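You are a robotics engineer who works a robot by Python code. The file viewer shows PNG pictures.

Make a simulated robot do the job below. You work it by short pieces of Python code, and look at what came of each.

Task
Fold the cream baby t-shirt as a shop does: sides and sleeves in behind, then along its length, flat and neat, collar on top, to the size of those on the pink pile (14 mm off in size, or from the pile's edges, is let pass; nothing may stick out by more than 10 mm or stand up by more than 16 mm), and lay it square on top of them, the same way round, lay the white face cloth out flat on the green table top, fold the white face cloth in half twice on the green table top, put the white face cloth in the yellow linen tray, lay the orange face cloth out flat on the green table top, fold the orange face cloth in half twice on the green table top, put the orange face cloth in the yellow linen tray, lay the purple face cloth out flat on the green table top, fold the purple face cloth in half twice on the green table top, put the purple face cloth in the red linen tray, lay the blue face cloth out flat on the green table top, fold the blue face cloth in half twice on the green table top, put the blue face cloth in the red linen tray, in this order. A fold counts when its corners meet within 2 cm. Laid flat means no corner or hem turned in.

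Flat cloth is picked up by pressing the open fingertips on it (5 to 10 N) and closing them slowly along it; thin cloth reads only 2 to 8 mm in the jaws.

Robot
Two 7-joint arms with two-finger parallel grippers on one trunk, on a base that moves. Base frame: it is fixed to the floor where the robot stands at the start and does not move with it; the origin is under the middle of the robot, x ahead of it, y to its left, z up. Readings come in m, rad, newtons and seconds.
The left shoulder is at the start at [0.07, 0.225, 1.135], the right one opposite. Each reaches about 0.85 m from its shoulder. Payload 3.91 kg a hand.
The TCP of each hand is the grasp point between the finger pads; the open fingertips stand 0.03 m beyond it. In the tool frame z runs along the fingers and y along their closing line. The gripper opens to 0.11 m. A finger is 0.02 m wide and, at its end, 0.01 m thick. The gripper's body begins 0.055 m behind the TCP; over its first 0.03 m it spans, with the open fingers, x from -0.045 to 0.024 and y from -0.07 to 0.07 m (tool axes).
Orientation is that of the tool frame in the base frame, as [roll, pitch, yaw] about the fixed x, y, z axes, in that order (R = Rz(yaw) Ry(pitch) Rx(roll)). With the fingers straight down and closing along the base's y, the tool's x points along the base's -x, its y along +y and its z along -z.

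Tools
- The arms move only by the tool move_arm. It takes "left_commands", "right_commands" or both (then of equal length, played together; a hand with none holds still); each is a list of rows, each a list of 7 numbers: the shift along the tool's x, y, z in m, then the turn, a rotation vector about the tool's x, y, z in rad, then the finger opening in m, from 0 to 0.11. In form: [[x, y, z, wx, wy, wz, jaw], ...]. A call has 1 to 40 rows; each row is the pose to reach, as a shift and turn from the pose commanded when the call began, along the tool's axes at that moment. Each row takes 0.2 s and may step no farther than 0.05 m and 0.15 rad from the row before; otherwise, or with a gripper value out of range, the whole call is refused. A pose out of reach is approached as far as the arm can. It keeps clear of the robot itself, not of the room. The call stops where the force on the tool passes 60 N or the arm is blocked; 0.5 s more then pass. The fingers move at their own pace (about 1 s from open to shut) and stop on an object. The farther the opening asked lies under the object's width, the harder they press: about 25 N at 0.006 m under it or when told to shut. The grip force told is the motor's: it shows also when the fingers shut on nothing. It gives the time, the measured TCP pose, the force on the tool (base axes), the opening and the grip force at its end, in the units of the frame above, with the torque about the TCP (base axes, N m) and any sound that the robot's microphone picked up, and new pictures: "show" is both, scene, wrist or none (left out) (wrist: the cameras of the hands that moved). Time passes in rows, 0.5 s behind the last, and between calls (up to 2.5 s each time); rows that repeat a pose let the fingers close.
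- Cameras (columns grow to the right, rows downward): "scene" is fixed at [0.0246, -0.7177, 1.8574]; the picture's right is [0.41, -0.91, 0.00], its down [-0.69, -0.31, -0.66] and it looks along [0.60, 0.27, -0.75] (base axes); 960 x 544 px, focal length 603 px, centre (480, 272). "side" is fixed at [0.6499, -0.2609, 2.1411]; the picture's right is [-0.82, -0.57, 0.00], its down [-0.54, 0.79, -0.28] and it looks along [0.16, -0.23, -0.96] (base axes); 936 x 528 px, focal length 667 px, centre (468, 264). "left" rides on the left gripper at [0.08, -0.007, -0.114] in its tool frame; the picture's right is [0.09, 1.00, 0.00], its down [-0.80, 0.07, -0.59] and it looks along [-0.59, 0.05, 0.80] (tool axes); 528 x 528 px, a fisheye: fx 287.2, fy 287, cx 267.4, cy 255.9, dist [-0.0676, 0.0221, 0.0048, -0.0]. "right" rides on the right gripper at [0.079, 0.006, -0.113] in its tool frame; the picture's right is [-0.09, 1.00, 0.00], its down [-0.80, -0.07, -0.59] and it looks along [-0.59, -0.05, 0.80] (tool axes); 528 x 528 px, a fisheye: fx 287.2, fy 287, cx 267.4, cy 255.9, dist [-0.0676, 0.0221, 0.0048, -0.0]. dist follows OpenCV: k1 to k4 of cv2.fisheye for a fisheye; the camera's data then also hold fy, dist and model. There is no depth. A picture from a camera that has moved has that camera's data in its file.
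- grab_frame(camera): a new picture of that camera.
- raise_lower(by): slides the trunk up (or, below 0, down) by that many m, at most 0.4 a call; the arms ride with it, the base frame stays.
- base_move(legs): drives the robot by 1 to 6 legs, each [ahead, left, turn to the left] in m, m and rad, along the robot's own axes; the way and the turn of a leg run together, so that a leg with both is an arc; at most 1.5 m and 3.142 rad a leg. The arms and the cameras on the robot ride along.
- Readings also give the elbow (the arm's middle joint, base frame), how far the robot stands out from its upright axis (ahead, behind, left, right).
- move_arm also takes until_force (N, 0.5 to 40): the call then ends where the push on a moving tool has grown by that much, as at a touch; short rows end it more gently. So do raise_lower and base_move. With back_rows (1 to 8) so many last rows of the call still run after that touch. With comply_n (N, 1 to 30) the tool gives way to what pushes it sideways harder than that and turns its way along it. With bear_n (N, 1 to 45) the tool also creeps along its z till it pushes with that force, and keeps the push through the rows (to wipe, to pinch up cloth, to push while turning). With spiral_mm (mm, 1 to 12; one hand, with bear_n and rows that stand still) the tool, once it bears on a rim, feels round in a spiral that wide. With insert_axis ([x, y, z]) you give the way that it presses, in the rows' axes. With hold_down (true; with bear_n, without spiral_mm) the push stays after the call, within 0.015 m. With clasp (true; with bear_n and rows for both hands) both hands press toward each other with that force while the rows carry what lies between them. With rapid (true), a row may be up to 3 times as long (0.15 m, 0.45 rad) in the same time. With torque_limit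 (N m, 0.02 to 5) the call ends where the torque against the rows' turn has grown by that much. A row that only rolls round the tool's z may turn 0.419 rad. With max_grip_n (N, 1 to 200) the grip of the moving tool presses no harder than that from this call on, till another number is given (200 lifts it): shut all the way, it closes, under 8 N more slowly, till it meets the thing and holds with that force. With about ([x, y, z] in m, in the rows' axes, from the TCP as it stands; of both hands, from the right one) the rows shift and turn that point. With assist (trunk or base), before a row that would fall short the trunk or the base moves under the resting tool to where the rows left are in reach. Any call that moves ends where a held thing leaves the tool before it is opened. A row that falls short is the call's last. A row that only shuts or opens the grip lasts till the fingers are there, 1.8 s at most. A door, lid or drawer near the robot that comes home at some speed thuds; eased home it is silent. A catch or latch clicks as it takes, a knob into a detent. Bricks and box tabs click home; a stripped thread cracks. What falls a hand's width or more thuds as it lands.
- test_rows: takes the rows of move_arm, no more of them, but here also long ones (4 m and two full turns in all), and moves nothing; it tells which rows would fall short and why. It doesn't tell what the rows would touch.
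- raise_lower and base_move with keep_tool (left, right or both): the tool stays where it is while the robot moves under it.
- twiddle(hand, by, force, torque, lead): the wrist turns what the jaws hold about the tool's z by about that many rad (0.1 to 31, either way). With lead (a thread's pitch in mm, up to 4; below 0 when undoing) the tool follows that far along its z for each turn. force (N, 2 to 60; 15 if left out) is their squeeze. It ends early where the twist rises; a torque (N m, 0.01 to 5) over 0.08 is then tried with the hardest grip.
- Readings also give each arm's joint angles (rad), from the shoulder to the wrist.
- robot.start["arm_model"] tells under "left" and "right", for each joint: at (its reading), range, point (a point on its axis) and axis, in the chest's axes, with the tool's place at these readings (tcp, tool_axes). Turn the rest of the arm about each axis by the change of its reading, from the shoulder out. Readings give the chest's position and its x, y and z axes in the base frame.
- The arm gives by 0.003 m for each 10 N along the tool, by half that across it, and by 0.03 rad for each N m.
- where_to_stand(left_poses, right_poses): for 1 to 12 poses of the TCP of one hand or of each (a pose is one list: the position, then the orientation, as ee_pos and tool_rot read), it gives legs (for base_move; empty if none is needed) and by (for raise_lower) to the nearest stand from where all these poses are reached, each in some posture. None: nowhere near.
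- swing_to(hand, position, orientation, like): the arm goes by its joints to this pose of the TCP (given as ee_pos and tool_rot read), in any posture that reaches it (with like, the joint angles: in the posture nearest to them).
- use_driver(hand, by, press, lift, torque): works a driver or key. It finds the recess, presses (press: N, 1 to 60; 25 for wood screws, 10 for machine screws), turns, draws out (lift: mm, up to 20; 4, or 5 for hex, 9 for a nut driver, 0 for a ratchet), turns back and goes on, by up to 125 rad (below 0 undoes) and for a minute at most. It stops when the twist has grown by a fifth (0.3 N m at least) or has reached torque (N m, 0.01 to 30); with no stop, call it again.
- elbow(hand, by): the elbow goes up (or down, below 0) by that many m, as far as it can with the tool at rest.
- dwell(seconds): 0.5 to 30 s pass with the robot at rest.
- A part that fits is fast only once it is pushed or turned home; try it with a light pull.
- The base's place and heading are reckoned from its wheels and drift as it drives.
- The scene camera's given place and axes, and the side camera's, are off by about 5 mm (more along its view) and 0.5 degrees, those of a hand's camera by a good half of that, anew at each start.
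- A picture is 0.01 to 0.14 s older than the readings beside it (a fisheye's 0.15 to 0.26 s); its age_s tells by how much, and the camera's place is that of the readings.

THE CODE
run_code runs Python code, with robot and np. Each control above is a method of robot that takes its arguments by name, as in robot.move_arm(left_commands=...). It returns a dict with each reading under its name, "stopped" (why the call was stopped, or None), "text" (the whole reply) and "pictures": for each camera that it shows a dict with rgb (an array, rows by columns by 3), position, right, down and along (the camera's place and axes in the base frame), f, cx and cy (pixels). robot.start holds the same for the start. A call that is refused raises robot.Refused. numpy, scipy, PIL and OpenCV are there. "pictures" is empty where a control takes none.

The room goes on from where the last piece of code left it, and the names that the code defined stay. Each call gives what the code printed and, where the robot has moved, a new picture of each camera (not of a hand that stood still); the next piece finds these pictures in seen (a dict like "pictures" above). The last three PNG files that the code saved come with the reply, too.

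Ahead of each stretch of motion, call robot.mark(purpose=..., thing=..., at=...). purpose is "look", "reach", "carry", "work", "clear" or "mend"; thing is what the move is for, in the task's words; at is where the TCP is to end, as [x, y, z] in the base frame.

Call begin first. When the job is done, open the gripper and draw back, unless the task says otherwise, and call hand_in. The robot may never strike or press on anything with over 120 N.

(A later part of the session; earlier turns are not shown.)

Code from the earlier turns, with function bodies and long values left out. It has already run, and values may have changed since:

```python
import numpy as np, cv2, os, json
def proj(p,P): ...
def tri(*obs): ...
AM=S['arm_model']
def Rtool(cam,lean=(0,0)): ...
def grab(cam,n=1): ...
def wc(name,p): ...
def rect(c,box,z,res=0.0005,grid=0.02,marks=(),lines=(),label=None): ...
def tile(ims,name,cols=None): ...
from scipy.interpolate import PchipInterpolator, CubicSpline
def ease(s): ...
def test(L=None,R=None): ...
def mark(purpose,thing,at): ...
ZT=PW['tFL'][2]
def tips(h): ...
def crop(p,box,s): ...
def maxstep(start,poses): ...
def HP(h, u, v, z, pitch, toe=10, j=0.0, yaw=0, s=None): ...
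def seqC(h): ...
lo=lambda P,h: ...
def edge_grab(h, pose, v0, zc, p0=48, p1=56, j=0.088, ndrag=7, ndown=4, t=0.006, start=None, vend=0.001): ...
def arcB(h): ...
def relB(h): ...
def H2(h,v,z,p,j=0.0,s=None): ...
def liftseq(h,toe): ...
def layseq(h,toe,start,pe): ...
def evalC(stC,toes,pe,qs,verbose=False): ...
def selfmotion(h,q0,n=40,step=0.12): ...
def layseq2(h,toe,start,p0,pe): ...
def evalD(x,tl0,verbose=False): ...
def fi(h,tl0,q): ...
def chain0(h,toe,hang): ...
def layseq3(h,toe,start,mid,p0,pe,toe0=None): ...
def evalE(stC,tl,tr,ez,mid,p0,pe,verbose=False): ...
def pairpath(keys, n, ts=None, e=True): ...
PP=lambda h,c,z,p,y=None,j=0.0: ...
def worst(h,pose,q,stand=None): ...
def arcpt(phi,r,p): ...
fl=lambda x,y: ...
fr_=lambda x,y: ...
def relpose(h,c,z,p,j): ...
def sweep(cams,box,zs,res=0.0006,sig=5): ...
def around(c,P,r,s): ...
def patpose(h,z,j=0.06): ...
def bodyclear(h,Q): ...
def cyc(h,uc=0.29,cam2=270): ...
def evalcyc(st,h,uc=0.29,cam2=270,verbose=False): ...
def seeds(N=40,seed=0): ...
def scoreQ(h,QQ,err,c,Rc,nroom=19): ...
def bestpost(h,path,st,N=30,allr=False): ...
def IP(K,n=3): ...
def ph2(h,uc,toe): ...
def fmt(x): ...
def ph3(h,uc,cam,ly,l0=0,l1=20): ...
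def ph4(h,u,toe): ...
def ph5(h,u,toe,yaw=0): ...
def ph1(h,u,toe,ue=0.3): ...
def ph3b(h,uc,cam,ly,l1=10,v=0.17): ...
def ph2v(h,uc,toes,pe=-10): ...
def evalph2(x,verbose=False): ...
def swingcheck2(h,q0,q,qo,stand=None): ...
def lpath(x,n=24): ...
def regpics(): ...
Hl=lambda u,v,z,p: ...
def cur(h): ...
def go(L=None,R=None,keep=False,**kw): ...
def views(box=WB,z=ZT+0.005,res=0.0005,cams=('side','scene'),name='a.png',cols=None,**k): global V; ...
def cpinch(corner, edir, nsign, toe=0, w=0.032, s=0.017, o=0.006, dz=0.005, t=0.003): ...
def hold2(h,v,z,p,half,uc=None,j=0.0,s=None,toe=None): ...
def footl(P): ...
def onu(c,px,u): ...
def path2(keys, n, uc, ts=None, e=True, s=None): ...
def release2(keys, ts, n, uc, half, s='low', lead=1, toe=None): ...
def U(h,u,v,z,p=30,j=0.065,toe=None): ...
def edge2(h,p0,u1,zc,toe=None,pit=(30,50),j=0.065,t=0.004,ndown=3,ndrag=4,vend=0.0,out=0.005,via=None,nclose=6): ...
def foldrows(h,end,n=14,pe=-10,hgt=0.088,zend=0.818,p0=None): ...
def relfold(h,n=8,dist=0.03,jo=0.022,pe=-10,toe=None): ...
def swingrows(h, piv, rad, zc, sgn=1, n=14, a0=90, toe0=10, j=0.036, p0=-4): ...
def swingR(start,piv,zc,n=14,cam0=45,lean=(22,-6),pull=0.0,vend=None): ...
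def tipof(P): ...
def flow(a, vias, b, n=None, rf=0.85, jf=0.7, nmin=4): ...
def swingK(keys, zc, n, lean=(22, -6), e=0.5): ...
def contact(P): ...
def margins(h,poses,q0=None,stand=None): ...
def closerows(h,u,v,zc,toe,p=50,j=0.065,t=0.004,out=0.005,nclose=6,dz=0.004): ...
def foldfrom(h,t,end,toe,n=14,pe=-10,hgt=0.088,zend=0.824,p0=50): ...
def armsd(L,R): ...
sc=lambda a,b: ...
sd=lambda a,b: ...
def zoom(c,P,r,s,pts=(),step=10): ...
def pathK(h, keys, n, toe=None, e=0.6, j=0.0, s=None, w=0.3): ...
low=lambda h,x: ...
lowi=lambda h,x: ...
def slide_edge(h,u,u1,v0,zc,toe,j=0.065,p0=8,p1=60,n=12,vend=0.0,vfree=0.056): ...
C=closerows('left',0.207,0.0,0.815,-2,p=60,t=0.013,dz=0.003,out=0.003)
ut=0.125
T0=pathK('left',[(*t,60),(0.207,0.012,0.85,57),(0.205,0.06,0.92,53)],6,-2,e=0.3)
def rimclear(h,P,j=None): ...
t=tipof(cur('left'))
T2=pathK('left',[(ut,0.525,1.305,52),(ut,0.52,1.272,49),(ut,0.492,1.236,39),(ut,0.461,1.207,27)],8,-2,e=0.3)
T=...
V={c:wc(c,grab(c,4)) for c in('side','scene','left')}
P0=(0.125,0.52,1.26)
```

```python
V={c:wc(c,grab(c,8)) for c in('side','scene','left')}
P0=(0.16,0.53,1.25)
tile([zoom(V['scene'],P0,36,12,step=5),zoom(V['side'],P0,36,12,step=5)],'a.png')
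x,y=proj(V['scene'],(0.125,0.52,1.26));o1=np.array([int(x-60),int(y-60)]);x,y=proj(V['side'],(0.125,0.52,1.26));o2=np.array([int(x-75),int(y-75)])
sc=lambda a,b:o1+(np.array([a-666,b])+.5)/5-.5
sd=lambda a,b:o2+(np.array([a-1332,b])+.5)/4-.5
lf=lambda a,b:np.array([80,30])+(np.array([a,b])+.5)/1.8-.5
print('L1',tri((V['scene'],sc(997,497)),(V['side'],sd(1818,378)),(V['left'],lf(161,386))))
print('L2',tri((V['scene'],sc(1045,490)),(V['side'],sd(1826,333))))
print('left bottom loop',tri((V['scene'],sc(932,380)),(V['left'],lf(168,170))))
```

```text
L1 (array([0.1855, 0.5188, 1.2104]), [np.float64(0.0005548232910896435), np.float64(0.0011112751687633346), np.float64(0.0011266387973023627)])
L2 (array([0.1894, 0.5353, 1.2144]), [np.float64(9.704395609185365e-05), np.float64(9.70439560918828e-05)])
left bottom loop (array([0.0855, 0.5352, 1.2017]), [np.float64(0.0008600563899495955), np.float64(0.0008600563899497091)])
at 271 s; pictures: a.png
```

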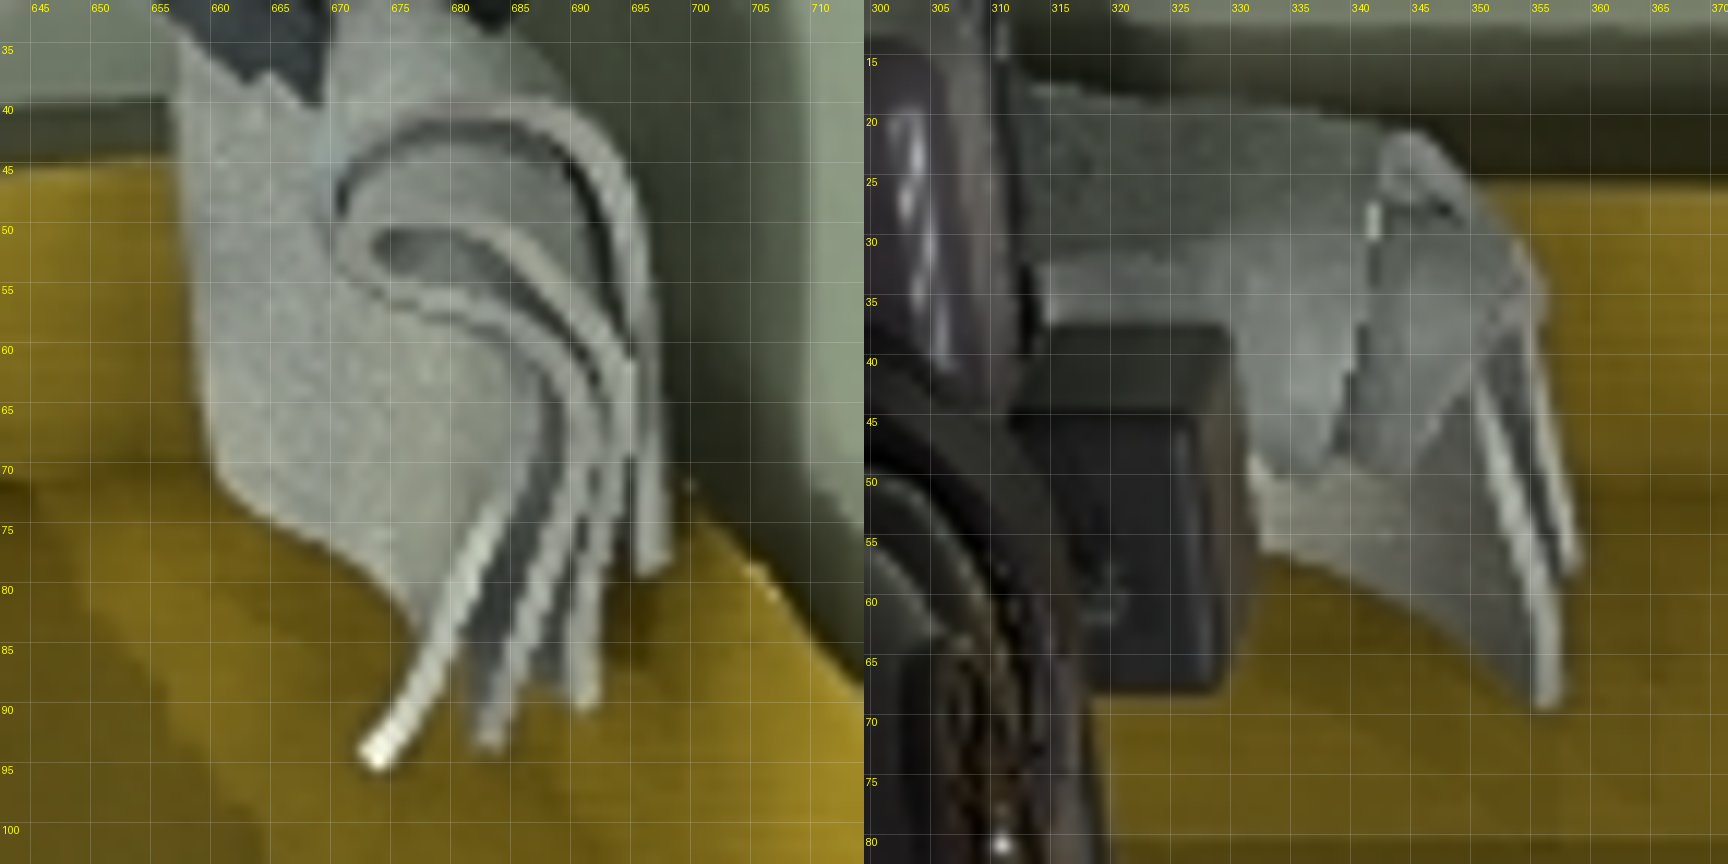

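```python
t=tipof(cur('left'));print(t,AM['left']['lo'],AM['left']['hi'])
for v,p in[(0.545,35),(0.545,28),(0.54,22),(0.53,20),(0.535,30)]:
    T1=pathK('left',[(*t,52),(0.127,v,1.298,p)],5,-2)
    T2=pathK('left',[(0.127,v,1.298,p),(0.127,v-0.008,1.275,p),(0.127,0.50,1.25,28),(0.127,0.458,1.207,26)],9,-2,e=0.3)
    print(v,p,margins('left',T1),'|',margins('left',T1+T2),test(T1))
```

```text
[0.1275 0.5258 1.304 ] [-1.1519 -0.4014 -2.5656  0.0349 -1.4661 -2.0071 -3.002 ] [2.9671 2.5656 2.5656 2.5133 1.4661 2.0071 3.002 ]
0.545 35 mar 0.02@4 j3 body 0.029@0 err 0.007 wall 0.044 trays 0.044 q [ 1.68 -0.12  0.03  0.05  0.01 -1.12 -1.66] | mar 0.01@13 j3 body 0.029@13 err 0.007 wall 0.044 shelf 0.025 trays -0.020 q [ 1.73 -0.08 -1.48  0.05 -1.29 -0.07 -0.1 ] left hand would fall short: row 5 (row 5: the arm is stretched; short by 0.003 m and 0.035 rad; no clear posture reaches the last pose from here; it does with the base 0.1 m ahead and 0.0 to the left; it does with the tool turned by [-0.419, -0.314, -0.017] rad about the base axes; with assist the robot looks for a place from which the rows are in reach)
0.545 28 mar 0.09@3 j3 body 0.029@3 err 0.033 wall 0.044 trays 0.033 q [ 1.65 -0.11 -0.01  0.12 -0.09 -1.28 -1.56] | mar 0.02@13 j6 body 0.020@13 err 0.033 wall 0.044 shelf 0.024 trays -0.020 q [ 1.46 -0.33  0.48  0.46  1.26 -1.02 -2.98] left hand would fall short: row 4, 5 (row 4: joint 4 at its end (1 is at the shoulder); short by 0.006 m and 0.07 rad; no clear posture reaches the last pose from here; it does with the base 0.1 m ahead and 0.0 to the left; with assist the robot looks for a place from which the rows are in reach)
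0.54 22 mar 0.08@3 j3 body 0.029@3 err 0.046 wall 0.045 trays 0.031 q [ 1.66 -0.11 -0.02  0.12 -0.13 -1.37 -1.53] | mar 0.03@13 j6 body 0.020@13 err 0.046 wall 0.044 shelf 0.024 trays -0.020 q [ 1.46 -0.33  0.47  0.46  1.26 -1.03 -2.97] left hand would fall short: row 4, 5 (row 4: the arm is stretched; short by 0.008 m and 0.14 rad; no clear posture reaches the last pose from here; it does with the base 0.1 m ahead and 0.0 to the left; with assist the robot looks for a place from which the rows are in reach)
0.53 20 mar 0.09@4 j3 body 0.029@0 err 0.043 wall 0.045 trays 0.035 q [ 1.67 -0.13  0.02  0.12  0.06 -1.4  -1.7 ] | mar 0.09@4 j3 body 0.029@0 err 0.043 wall 0.044 shelf 0.024 trays -0.020 q [ 1.55  0.11 -0.79  0.39 -1.31 -0.75 -0.21] left hand would fall short: row 4, 5 (row 4: the arm is stretched; short by 0.007 m and 0.14 rad; no clear posture reaches the last pose from here; it does with the base 0.1 m ahead and 0.0 to the left; with assist the robot looks for a place from which the rows are in reach)
0.535 30 mar 0.09@4 j3 body 0.029@0 err 0.013 wall 0.044 trays 0.044 q [ 1.66 -0.13  0.03  0.12  0.03 -1.24 -1.68] | mar 0.07@8 j3 body 0.029@0 err 0.013 wall 0.044 shelf 0.024 trays -0.020 q [ 1.62  0.11 -1.04  0.37 -1.32 -0.52 -0.11] left hand would fall short: row 5 (row 5: joint 4 at its end (1 is at the shoulder); short by 0.005 m and 0.07 rad; no clear posture reaches the last pose from here; it does with the base 0.1 m ahead and 0.0 to the left; it does with the tool turned by [-0.419, -0.297, -0.017] rad about the base axes; with assist the robot looks for a place from which the rows are in reach)
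at 271 s; pictures: scene, side
```

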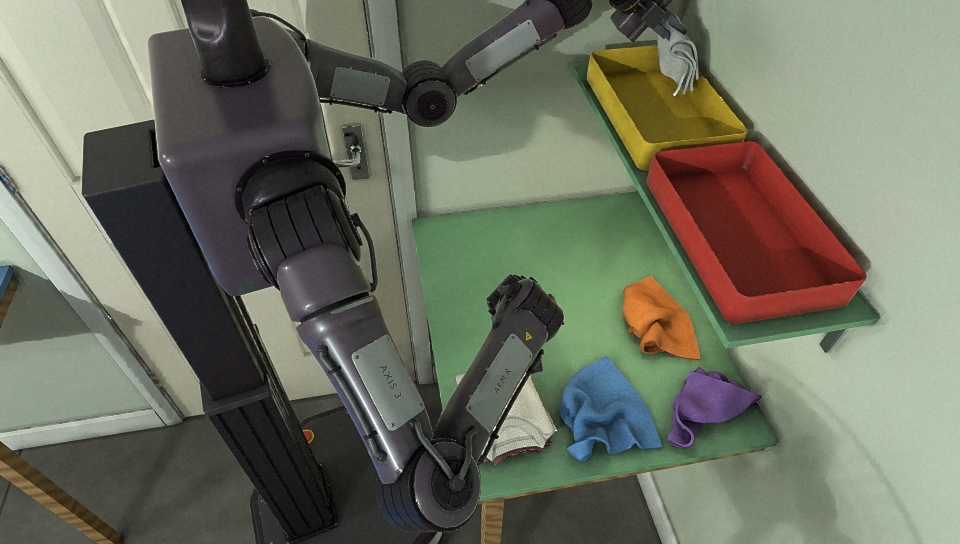

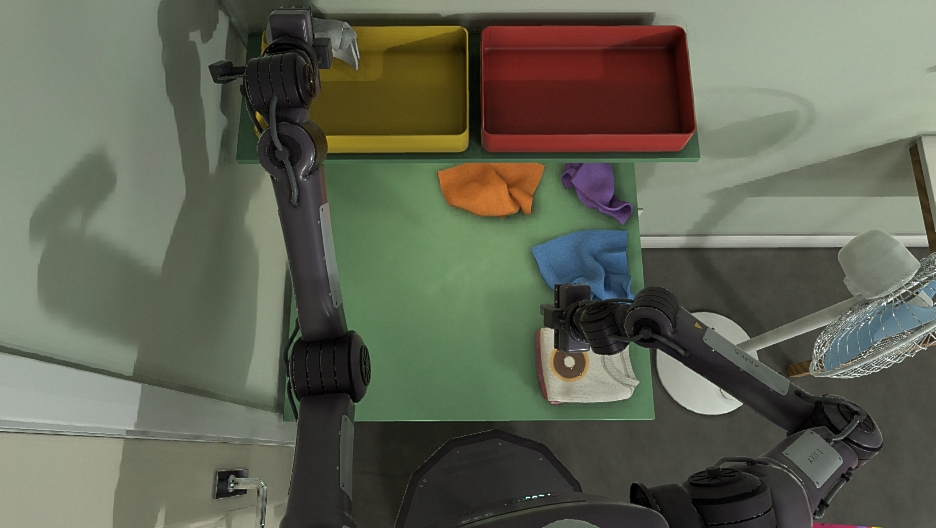

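```python
T1=pathK('left',[(*t,52),(0.127,0.531,1.296,44),(0.127,0.527,1.281,42),(0.127,0.49,1.265,36)],8,-2,e=0.3)
T2=pathK('left',[(0.127,0.49,1.265,36),(0.127,0.467,1.24,28),(0.127,0.449,1.208,21)],6,-2,e=0.3)
print(margins('left',T1),'|',margins('left',T1+T2),test(T1+T2),rimclear('left',T1+T2))
go(T1)
V={c:wc(c,grab(c,6)) for c in('side','scene','left')}
P0=(0.14,0.52,1.22)
tile([zoom(V['scene'],P0,45,9,step=10),crop(V['left'],(80,30,400,330),2.7)],'a.png')
```

```text
mar 0.26@0 j1 body 0.029@0 err 0.000 wall 0.044 trays 0.011 q [ 1.15 -0.12 -0.03  0.94  0.05 -1.47 -1.71] | mar 0.26@0 j1 body 0.029@0 err 0.000 wall 0.044 shelf 0.026 trays -0.020 q [ 1.13 -0.11 -0.06  0.88  0.06 -1.66 -1.71] every row is in reach [0.07  0.073 0.075 0.07  0.06  0.054 0.05  0.052 0.051 0.049 0.044 0.034 0.023 0.014]
  > left joints allow a turn about the tool's z of: [3.84, -3.665]
  > stops so far: 1
L tcp [0.1285 0.4722 1.2897] cam 181 lean [  2.1 -35.7] jaw 0.0104 gf 22.8 F [-3.9 -1.4 -2.4] q [ 1.15 -0.12 -0.03  0.96  0.03 -1.49 -1.69] elb [0.17 0.04 1.28]
R tcp [0.5099 0.1804 0.9672] cam 7 lean [ 18.2 -19. ] jaw 0.0000 gf 19.8 F [ 2.2  1.5 -1.1] q [ 0.18  0.95 -0.64  2.07 -0.92 -0.72  0.48] elb [ 0.86 -0.05  1.2 ]
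at 273 s; pictures: scene, left, side, a.png
```

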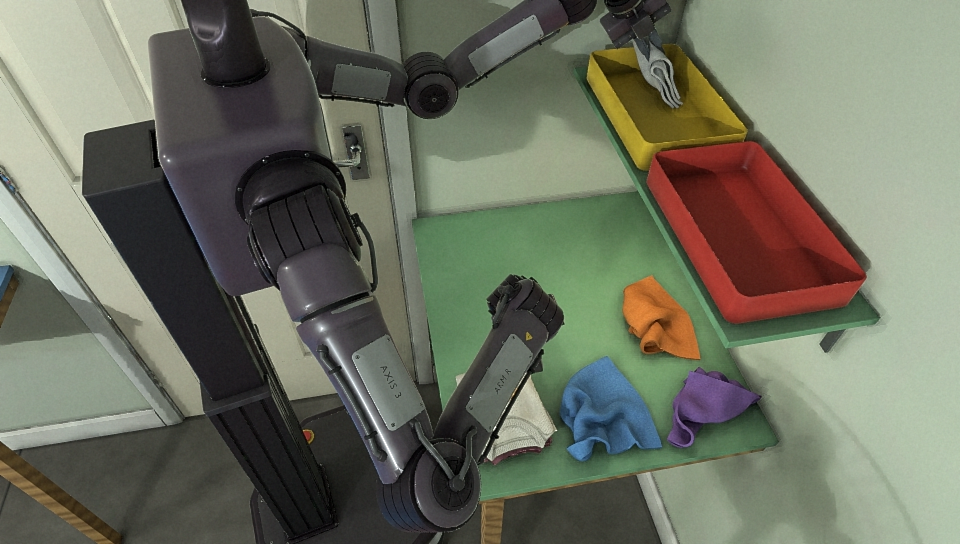

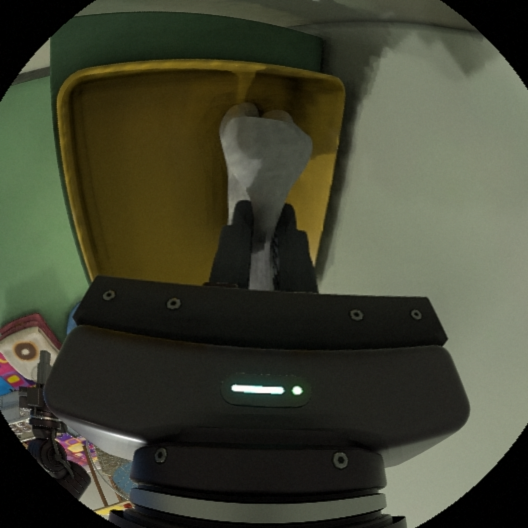

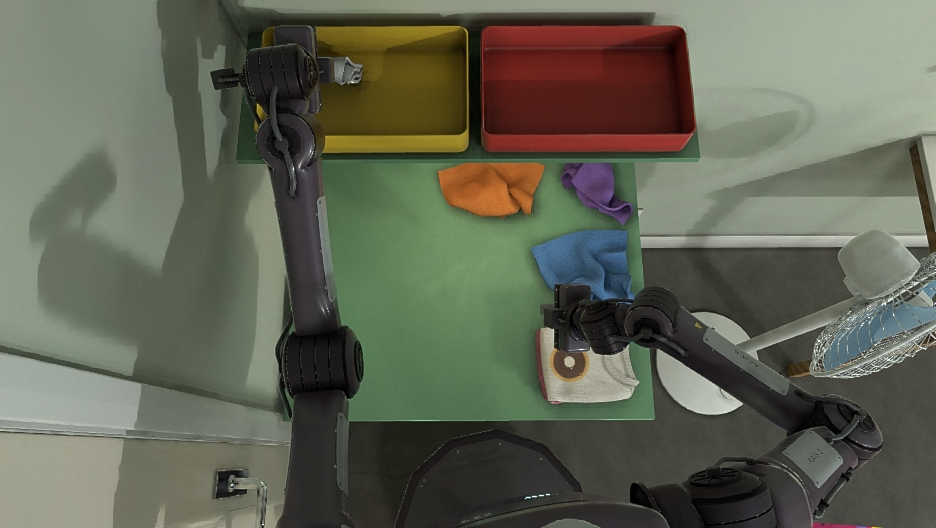

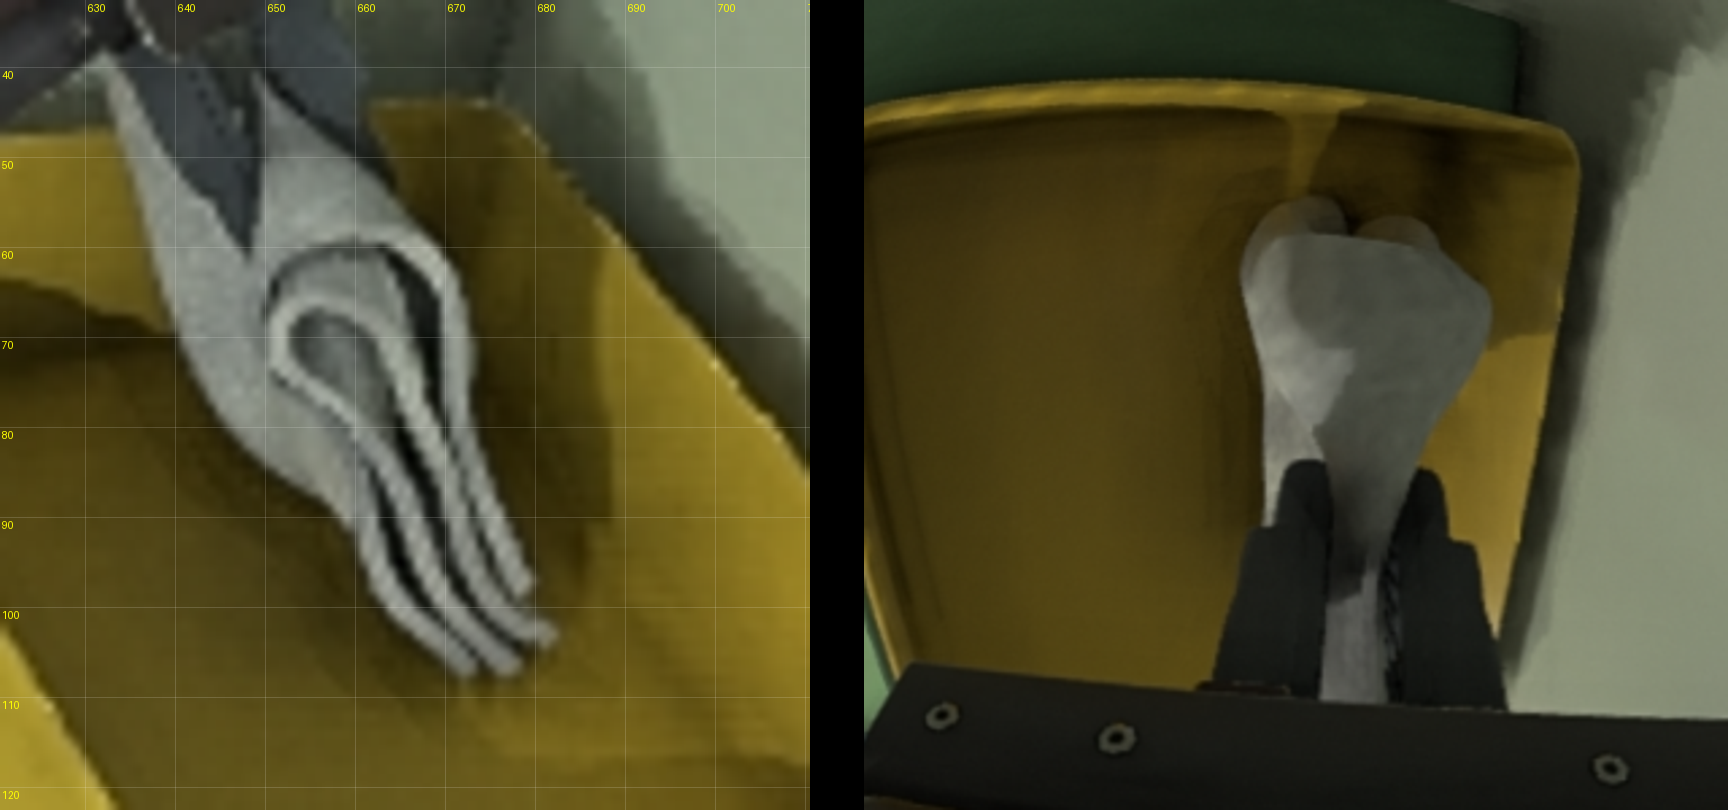

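```python
T2=pathK('left',[(0.127,0.49,1.265,36),(0.127,0.468,1.24,28),(0.127,0.452,1.207,22)],6,-2,e=0.4)
print(rimclear('left',T2))
go(T2)
V={c:wc(c,grab(c,6)) for c in('side','scene','left')}
P0=(0.14,0.5,1.21)
tile([zoom(V['scene'],P0,45,9,step=10),crop(V['left'],(80,30,400,330),2.7)],'a.png');print(tips('left'))
```

```text
[0.051 0.05  0.044 0.033 0.022 0.013]
  > left joints allow a turn about the tool's z of: [2.618, -5.934]
  > stops so far: 1
L tcp [0.1273 0.4402 1.2349] cam 181 lean [  1.8 -21.9] jaw 0.0104 gf 22.7 F [-3.  -0.7 -1.8] q [ 1.12 -0.1  -0.04  0.92  0.01 -1.65 -1.68] elb [0.17 0.04 1.27]
R tcp [0.51   0.18   0.9674] cam 7 lean [ 18.2 -19. ] jaw 0.0000 gf 19.3 F [ 0.2  2.  -0.1] q [ 0.18  0.95 -0.64  2.07 -0.92 -0.72  0.48] elb [ 0.86 -0.05  1.2 ]
[[0.1263 0.4387 1.202 ]
 [0.1263 0.4466 1.2051]
 [0.1263 0.4562 1.209 ]
 [0.1263 0.4641 1.2122]]
at 275 s; pictures: scene, left, side, a.png
```

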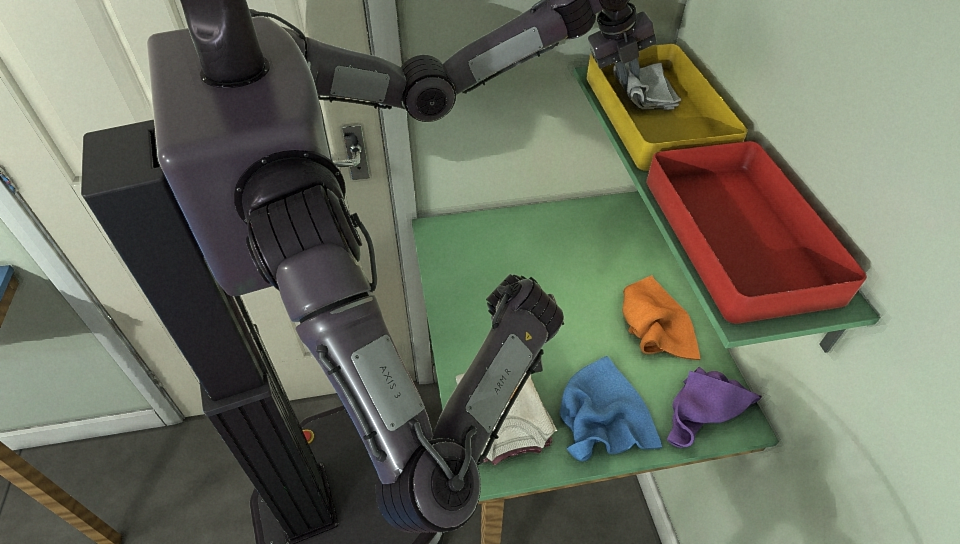

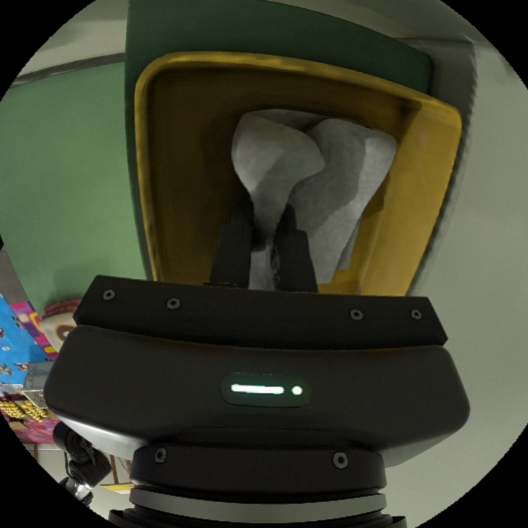

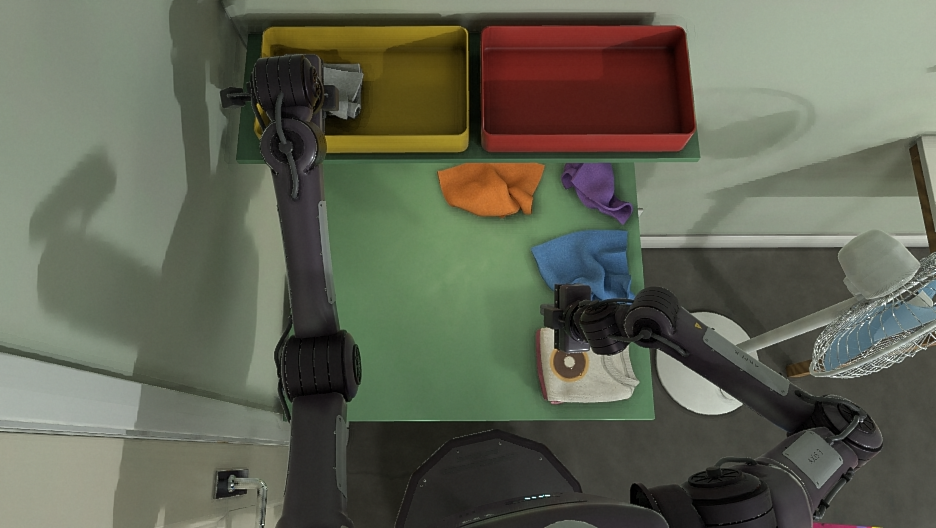

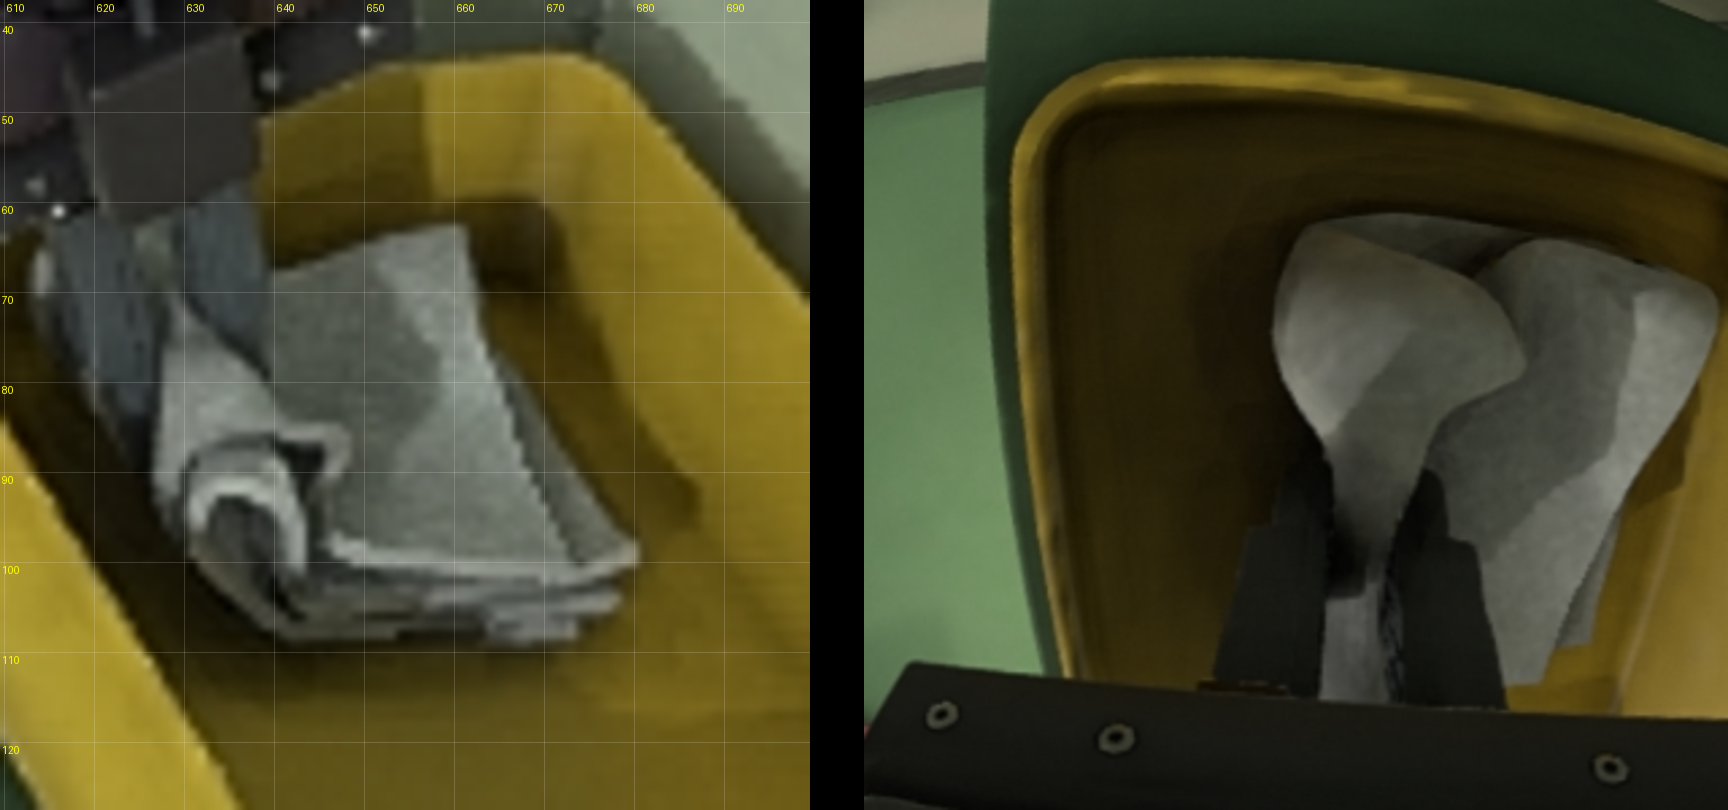

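```python
def reltray(h,toe,n=8,v1=0.027):
    tt=tips(h)[1 if h=='left' else 2];u,v,z=tt;p0=np.degrees(np.arctan2(cur(h)[1][1,2],-cur(h)[1][2,2]))
    K=np.array([(v,z,p0,0.0104),(v-0.005,z+0.002,p0-1.5,0.018),(v-0.016,z+0.012,p0-4,0.028),(v-v1+0.002,z+0.034,p0-3,0.03),(v-v1-0.004,z+0.072,p0+3,0.03)])
    f=PchipInterpolator([0,1.5,3.5,5.7,8],K)(np.arange(1,n+1)*8/n)
    P=[HP(h,u,x[0],x[1],x[2],toe,x[3],0,'low') for x in f]
    return [(p,R,max(0.02,P[min(i+1,n-1)][2])) for i,(p,R,j) in enumerate(P)]
Lr=reltray('left',-2)
print(rimclear('left',Lr),margins('left',Lr),[tuple(np.round(tipof(x)[1:],3)) for x in Lr])
assert rimclear('left',Lr).min()>0.007
mark('clear','white face cloth',Lr[-1][0])
go(Lr)
V={c:wc(c,grab(c,6)) for c in('side','scene','left')}
P0=(0.14,0.48,1.21)
tile([zoom(V['scene'],P0,45,9,step=10),crop(V['left'],(120,30,440,330),2.7)],'a.png')
```

```text
[0.012 0.013 0.013 0.012 0.013 0.019 0.024 0.037] mar 0.22@7 j5 body 0.031@2 err 0.000 wall 0.044 shelf 0.027 trays -0.020 q [ 1.16 -0.1  -0.04  1.07  0.01 -1.79 -1.68] [(np.float64(0.451), np.float64(1.209)), (np.float64(0.449), np.float64(1.212)), (np.float64(0.446), np.float64(1.218)), (np.float64(0.442), np.float64(1.225)), (np.float64(0.438), np.float64(1.236)), (np.float64(0.435), np.float64(1.248)), (np.float64(0.432), np.float64(1.264)), (np.float64(0.429), np.float64(1.283))]
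  > left joints allow a turn about the tool's z of: [2.618, -1.396]
  > stops so far: 1
L tcp [0.1288 0.4163 1.3103] cam 181 lean [  2.3 -25. ] jaw 0.0296 gf 0.1 F [-3.3  0.2 -5. ] q [ 1.15 -0.1  -0.04  1.1  -0.01 -1.8  -1.66] elb [0.17 0.04 1.28]
R tcp [0.5098 0.1802 0.9673] cam 7 lean [ 18.2 -19. ] jaw 0.0000 gf 19.3 F [ 1.3  1.4 -2.3] q [ 0.18  0.95 -0.64  2.07 -0.92 -0.72  0.48] elb [ 0.86 -0.05  1.2 ]
at 278 s; pictures: scene, left, side, a.png
```

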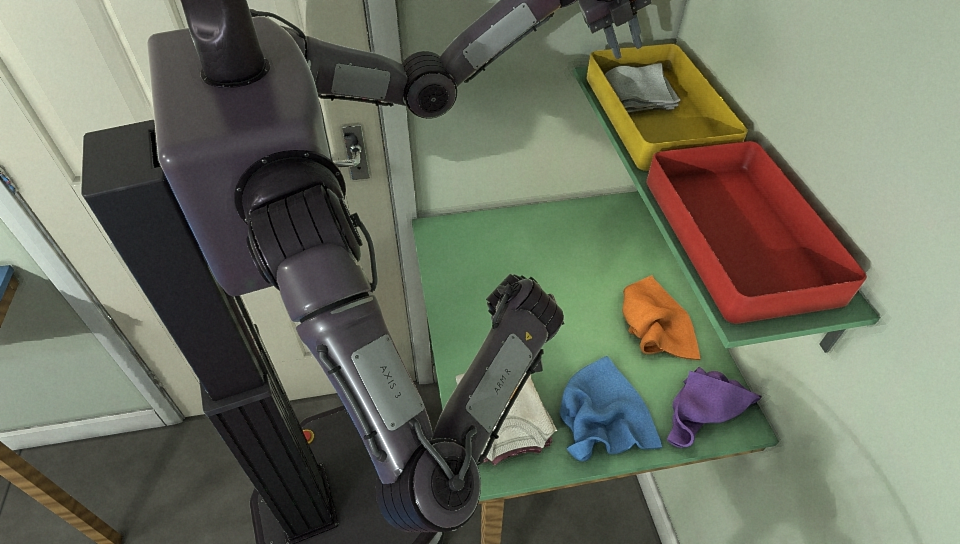

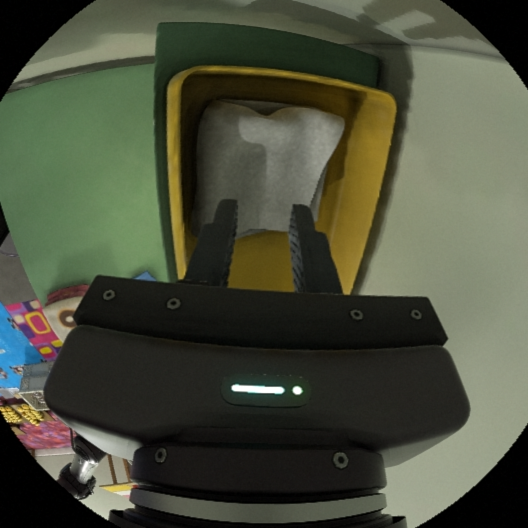

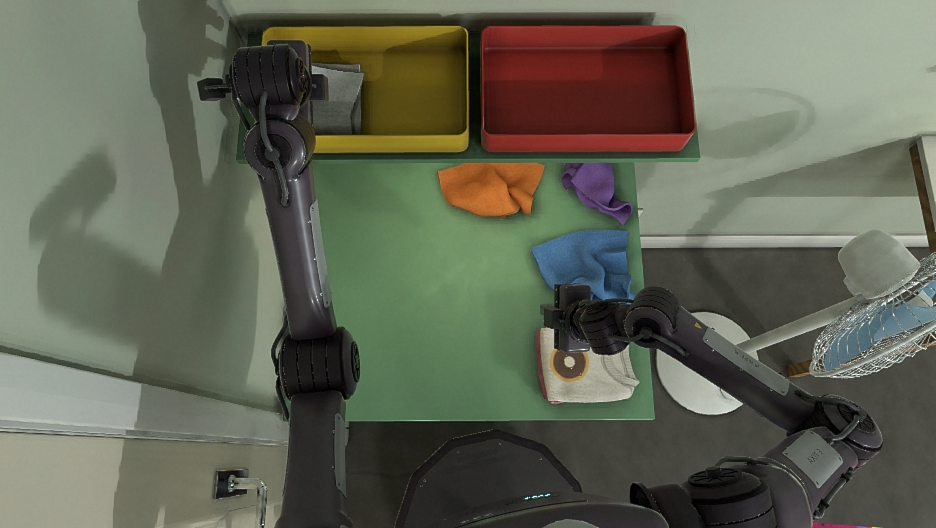

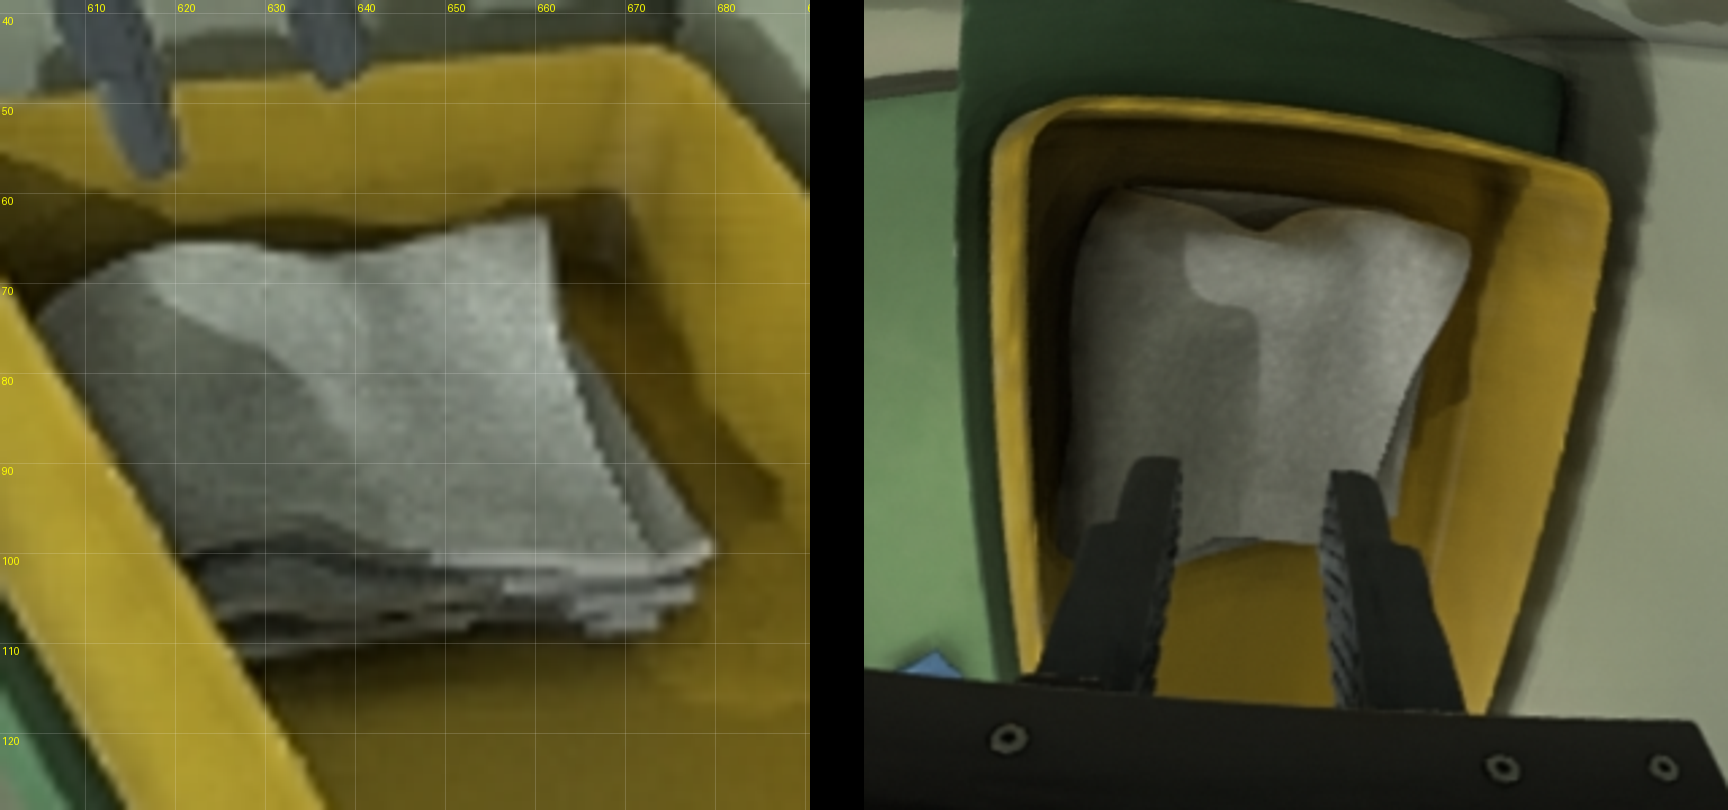

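```python
V={c:wc(c,grab(c,8)) for c in('side','scene','right')}
bx=(0.27,0.37,0.57,0.61)
tile([rect(V[c],bx,ZT+0.008,0.00045,label=c) for c in('scene','side','right')]+[zoom(V['scene'],(0.41,0.49,0.81),50,5.3),zoom(V['right'],(0.41,0.49,0.81),70,3.8)],'a.png',3)
```

```text
at 278 s; pictures: none, as the robot has not moved
```

```python
tile([rect(V[c],bx,ZT+0.008,0.0004,label=c) for c in('scene','side')]+[zoom(V['scene'],(0.41,0.49,0.81),50,6),zoom(V['right'],(0.41,0.49,0.81),70,4.3)],'a.png',2)
```

```text
at 278 s; pictures: a.png
```

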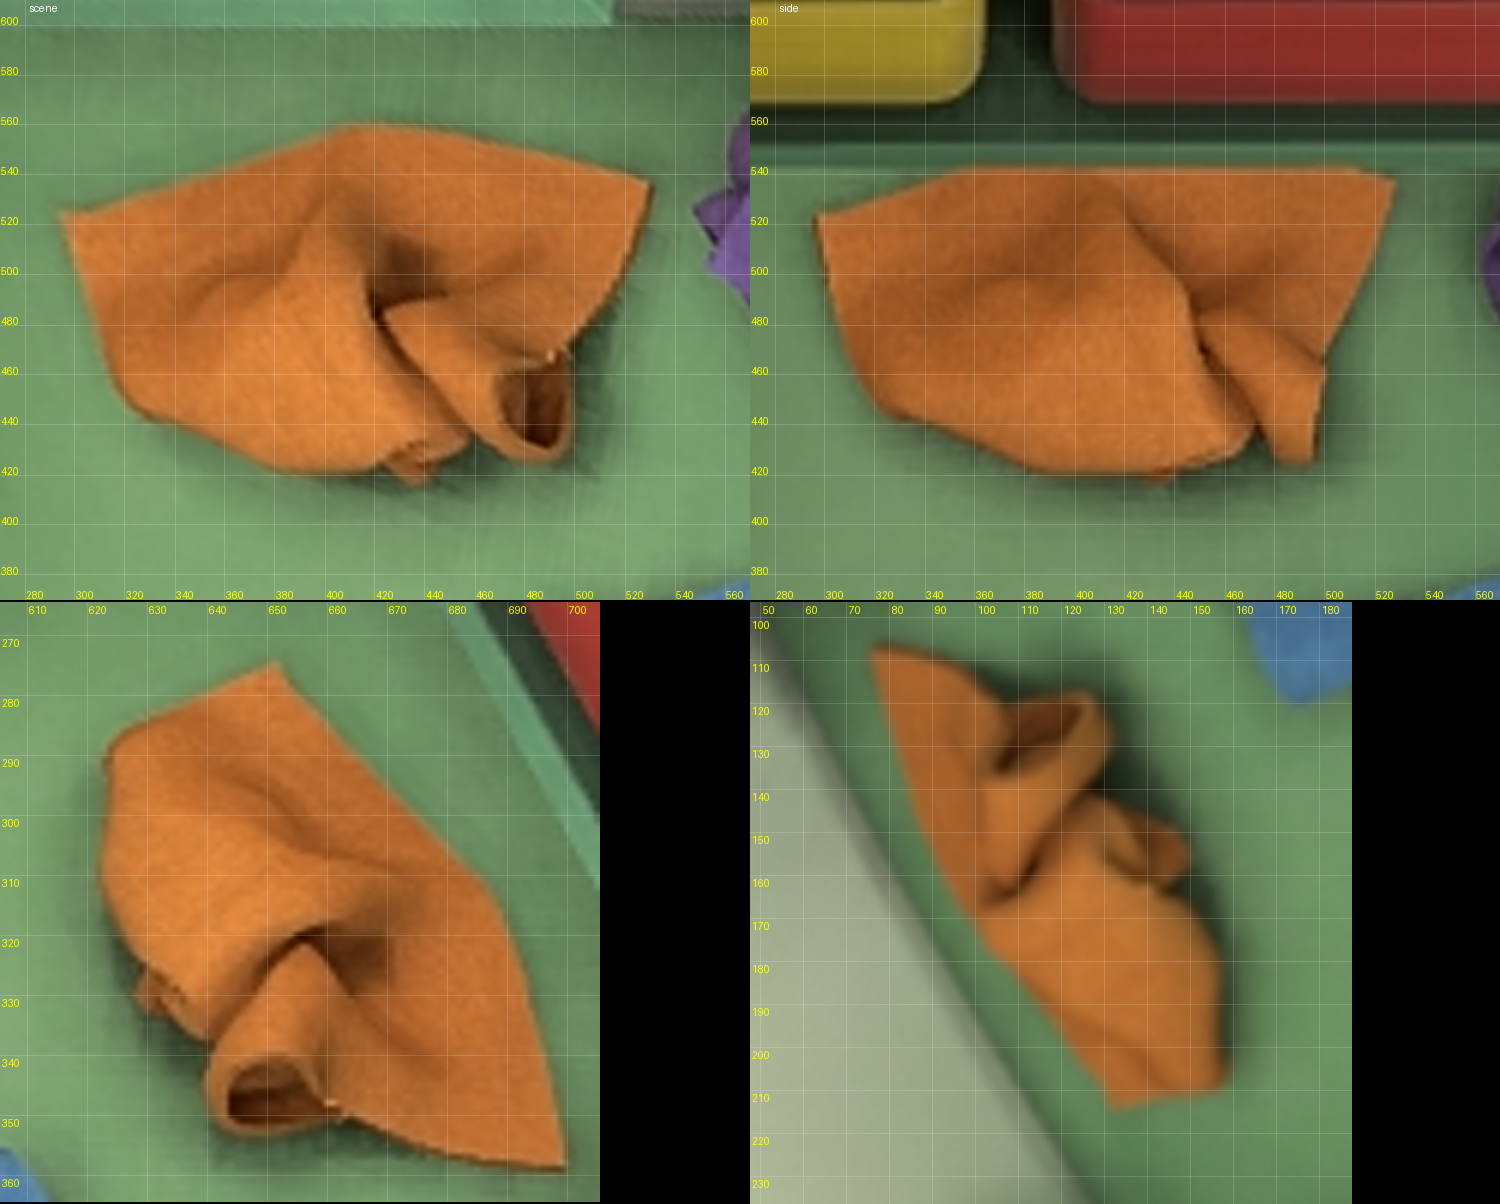

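```python
def cpose(u,v,zc,cam,lean,j=0.0):
    R=Rtool(cam,lean);cs_=np.array([R@np.array([a,b,0]) for a in(-.009,.009) for b in(-.008,.008)]);w=np.exp(-cs_[:,2]/0.001);c=(cs_*w[:,None]).sum(0)/w.sum()
    return (np.r_[np.array([u,v])-c[:2],zc-cs_[:,2].min()]-R[:,2]*0.03,R,j)
def dragK(keys,zc,n,e=0.4,w=0.3):
    # keys: (u,v,cam,lean u,lean v)
    K=np.array(keys,float);d=np.maximum(np.linalg.norm(np.diff(K[:,:2],axis=0),axis=1),w*np.radians(np.linalg.norm(np.diff(K[:,2:],axis=0),axis=1)));ts=np.r_[0,np.cumsum(d)]/d.sum();s=np.arange(1,n+1)/n;s=e*ease(s)+(1-e)*s
    return [cpose(x[0],x[1],zc,x[2],x[3:5]) for x in PchipInterpolator(ts,K)(s)]
for c0,pv in[(-10,-45),(0,-45),(-25,-42),(10,-48)]:
  for tu in(12,20):
    P1=cpose(0.412,0.50,0.845,c0,(tu,pv));P2=cpose(0.412,0.50,0.803,c0,(tu,pv))
    A=flow(cur('right'),[(0.44,0.42,0.885)],P1)
    K=[(0.412,0.50,c0,tu,pv),(0.345,0.465,c0+25,tu,pv+3),(0.29,0.36,c0+75,tu,-28),(0.29,0.2,c0+135,tu+2,-12),(0.305,0.03,c0+176.5,tu+3,-8)]
    D=dragK(K,0.806,30)
    print(c0,pv,tu,len(A),round(maxstep(P2,D),2),margins('right',A+[P2]),'|',margins('right',A+[P2]+D))
```

```text
-10 -45 12 10 0.88 mar 0.01@10 j3 body 0.022@10 err 0.016  q [ 0.88 -0.1  -0.9   0.04 -0.02 -0.13 -0.26] | mar 0.01@10 j3 body 0.008@20 err 0.016  q [ 1.31 -0.06 -2.39  1.61 -0.54 -0.49 -1.12]
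-10 -45 20 10 0.86 mar 0.01@10 j3 body 0.026@10 err 0.015  q [ 0.88 -0.05 -0.97  0.04 -0.08  0.03 -0.14] | mar 0.01@10 j3 body 0.013@18 err 0.015  q [ 1.22  0.13 -2.34  1.67 -0.33 -0.58 -1.41]
0 -45 12 10 0.88 mar 0.01@10 j3 body 0.022@10 err 0.016  q [ 0.88 -0.1  -0.95  0.04 -0.02 -0.13 -0.39] | mar 0.01@10 j3 body 0.007@20 err 0.016  q [ 1.3  -0.05 -2.38  1.61 -0.54 -0.49 -1.31]
0 -45 20 10 0.86 mar 0.01@10 j3 body 0.026@10 err 0.015  q [ 0.88 -0.06 -1.02  0.04 -0.08  0.03 -0.26] | mar 0.01@10 j3 body 0.014@18 err 0.015  q [ 1.24  0.12 -2.36  1.67 -0.32 -0.57 -1.56]
-25 -42 12 10 0.87 mar 0.09@10 j3 body 0.026@10 err 0.017  q [ 0.86 -0.07 -0.61  0.12 -0.04 -0.21 -0.28] | mar 0.09@20 j3 body 0.006@21 err 0.017  q [ 1.34 -0.11 -2.44  1.62 -0.51 -0.47 -0.8 ]
-25 -42 20 10 0.86 mar 0.09@10 j3 body 0.029@10 err 0.017  q [ 0.86 -0.01 -0.78  0.12 -0.15 -0.06 -0.05] | mar 0.00@22 j3 body -0.020@39 err 0.180  q [ 0.75 -0.39 -1.43  0.04 -0.86 -0.14 -2.23]
10 -48 12 10 0.88 mar 0.01@10 j3 body 0.020@10 err 0.015  q [ 0.86 -0.1  -1.14  0.04  0.03 -0.1  -0.38] | mar 0.01@10 j3 body 0.007@20 err 0.015  q [ 1.33 -0.09 -2.42  1.61 -0.52 -0.48 -1.44]
10 -48 20 10 0.86 mar 0.00@10 j3 body 0.024@10 err 0.014  q [ 0.85 -0.07 -1.01  0.04 -0.    0.05 -0.45] | mar 0.00@10 j3 body 0.013@18 err 0.014  q [ 1.22  0.13 -2.33  1.67 -0.33 -0.58 -1.76]
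at 278 s; pictures: none, as the robot has not moved
```

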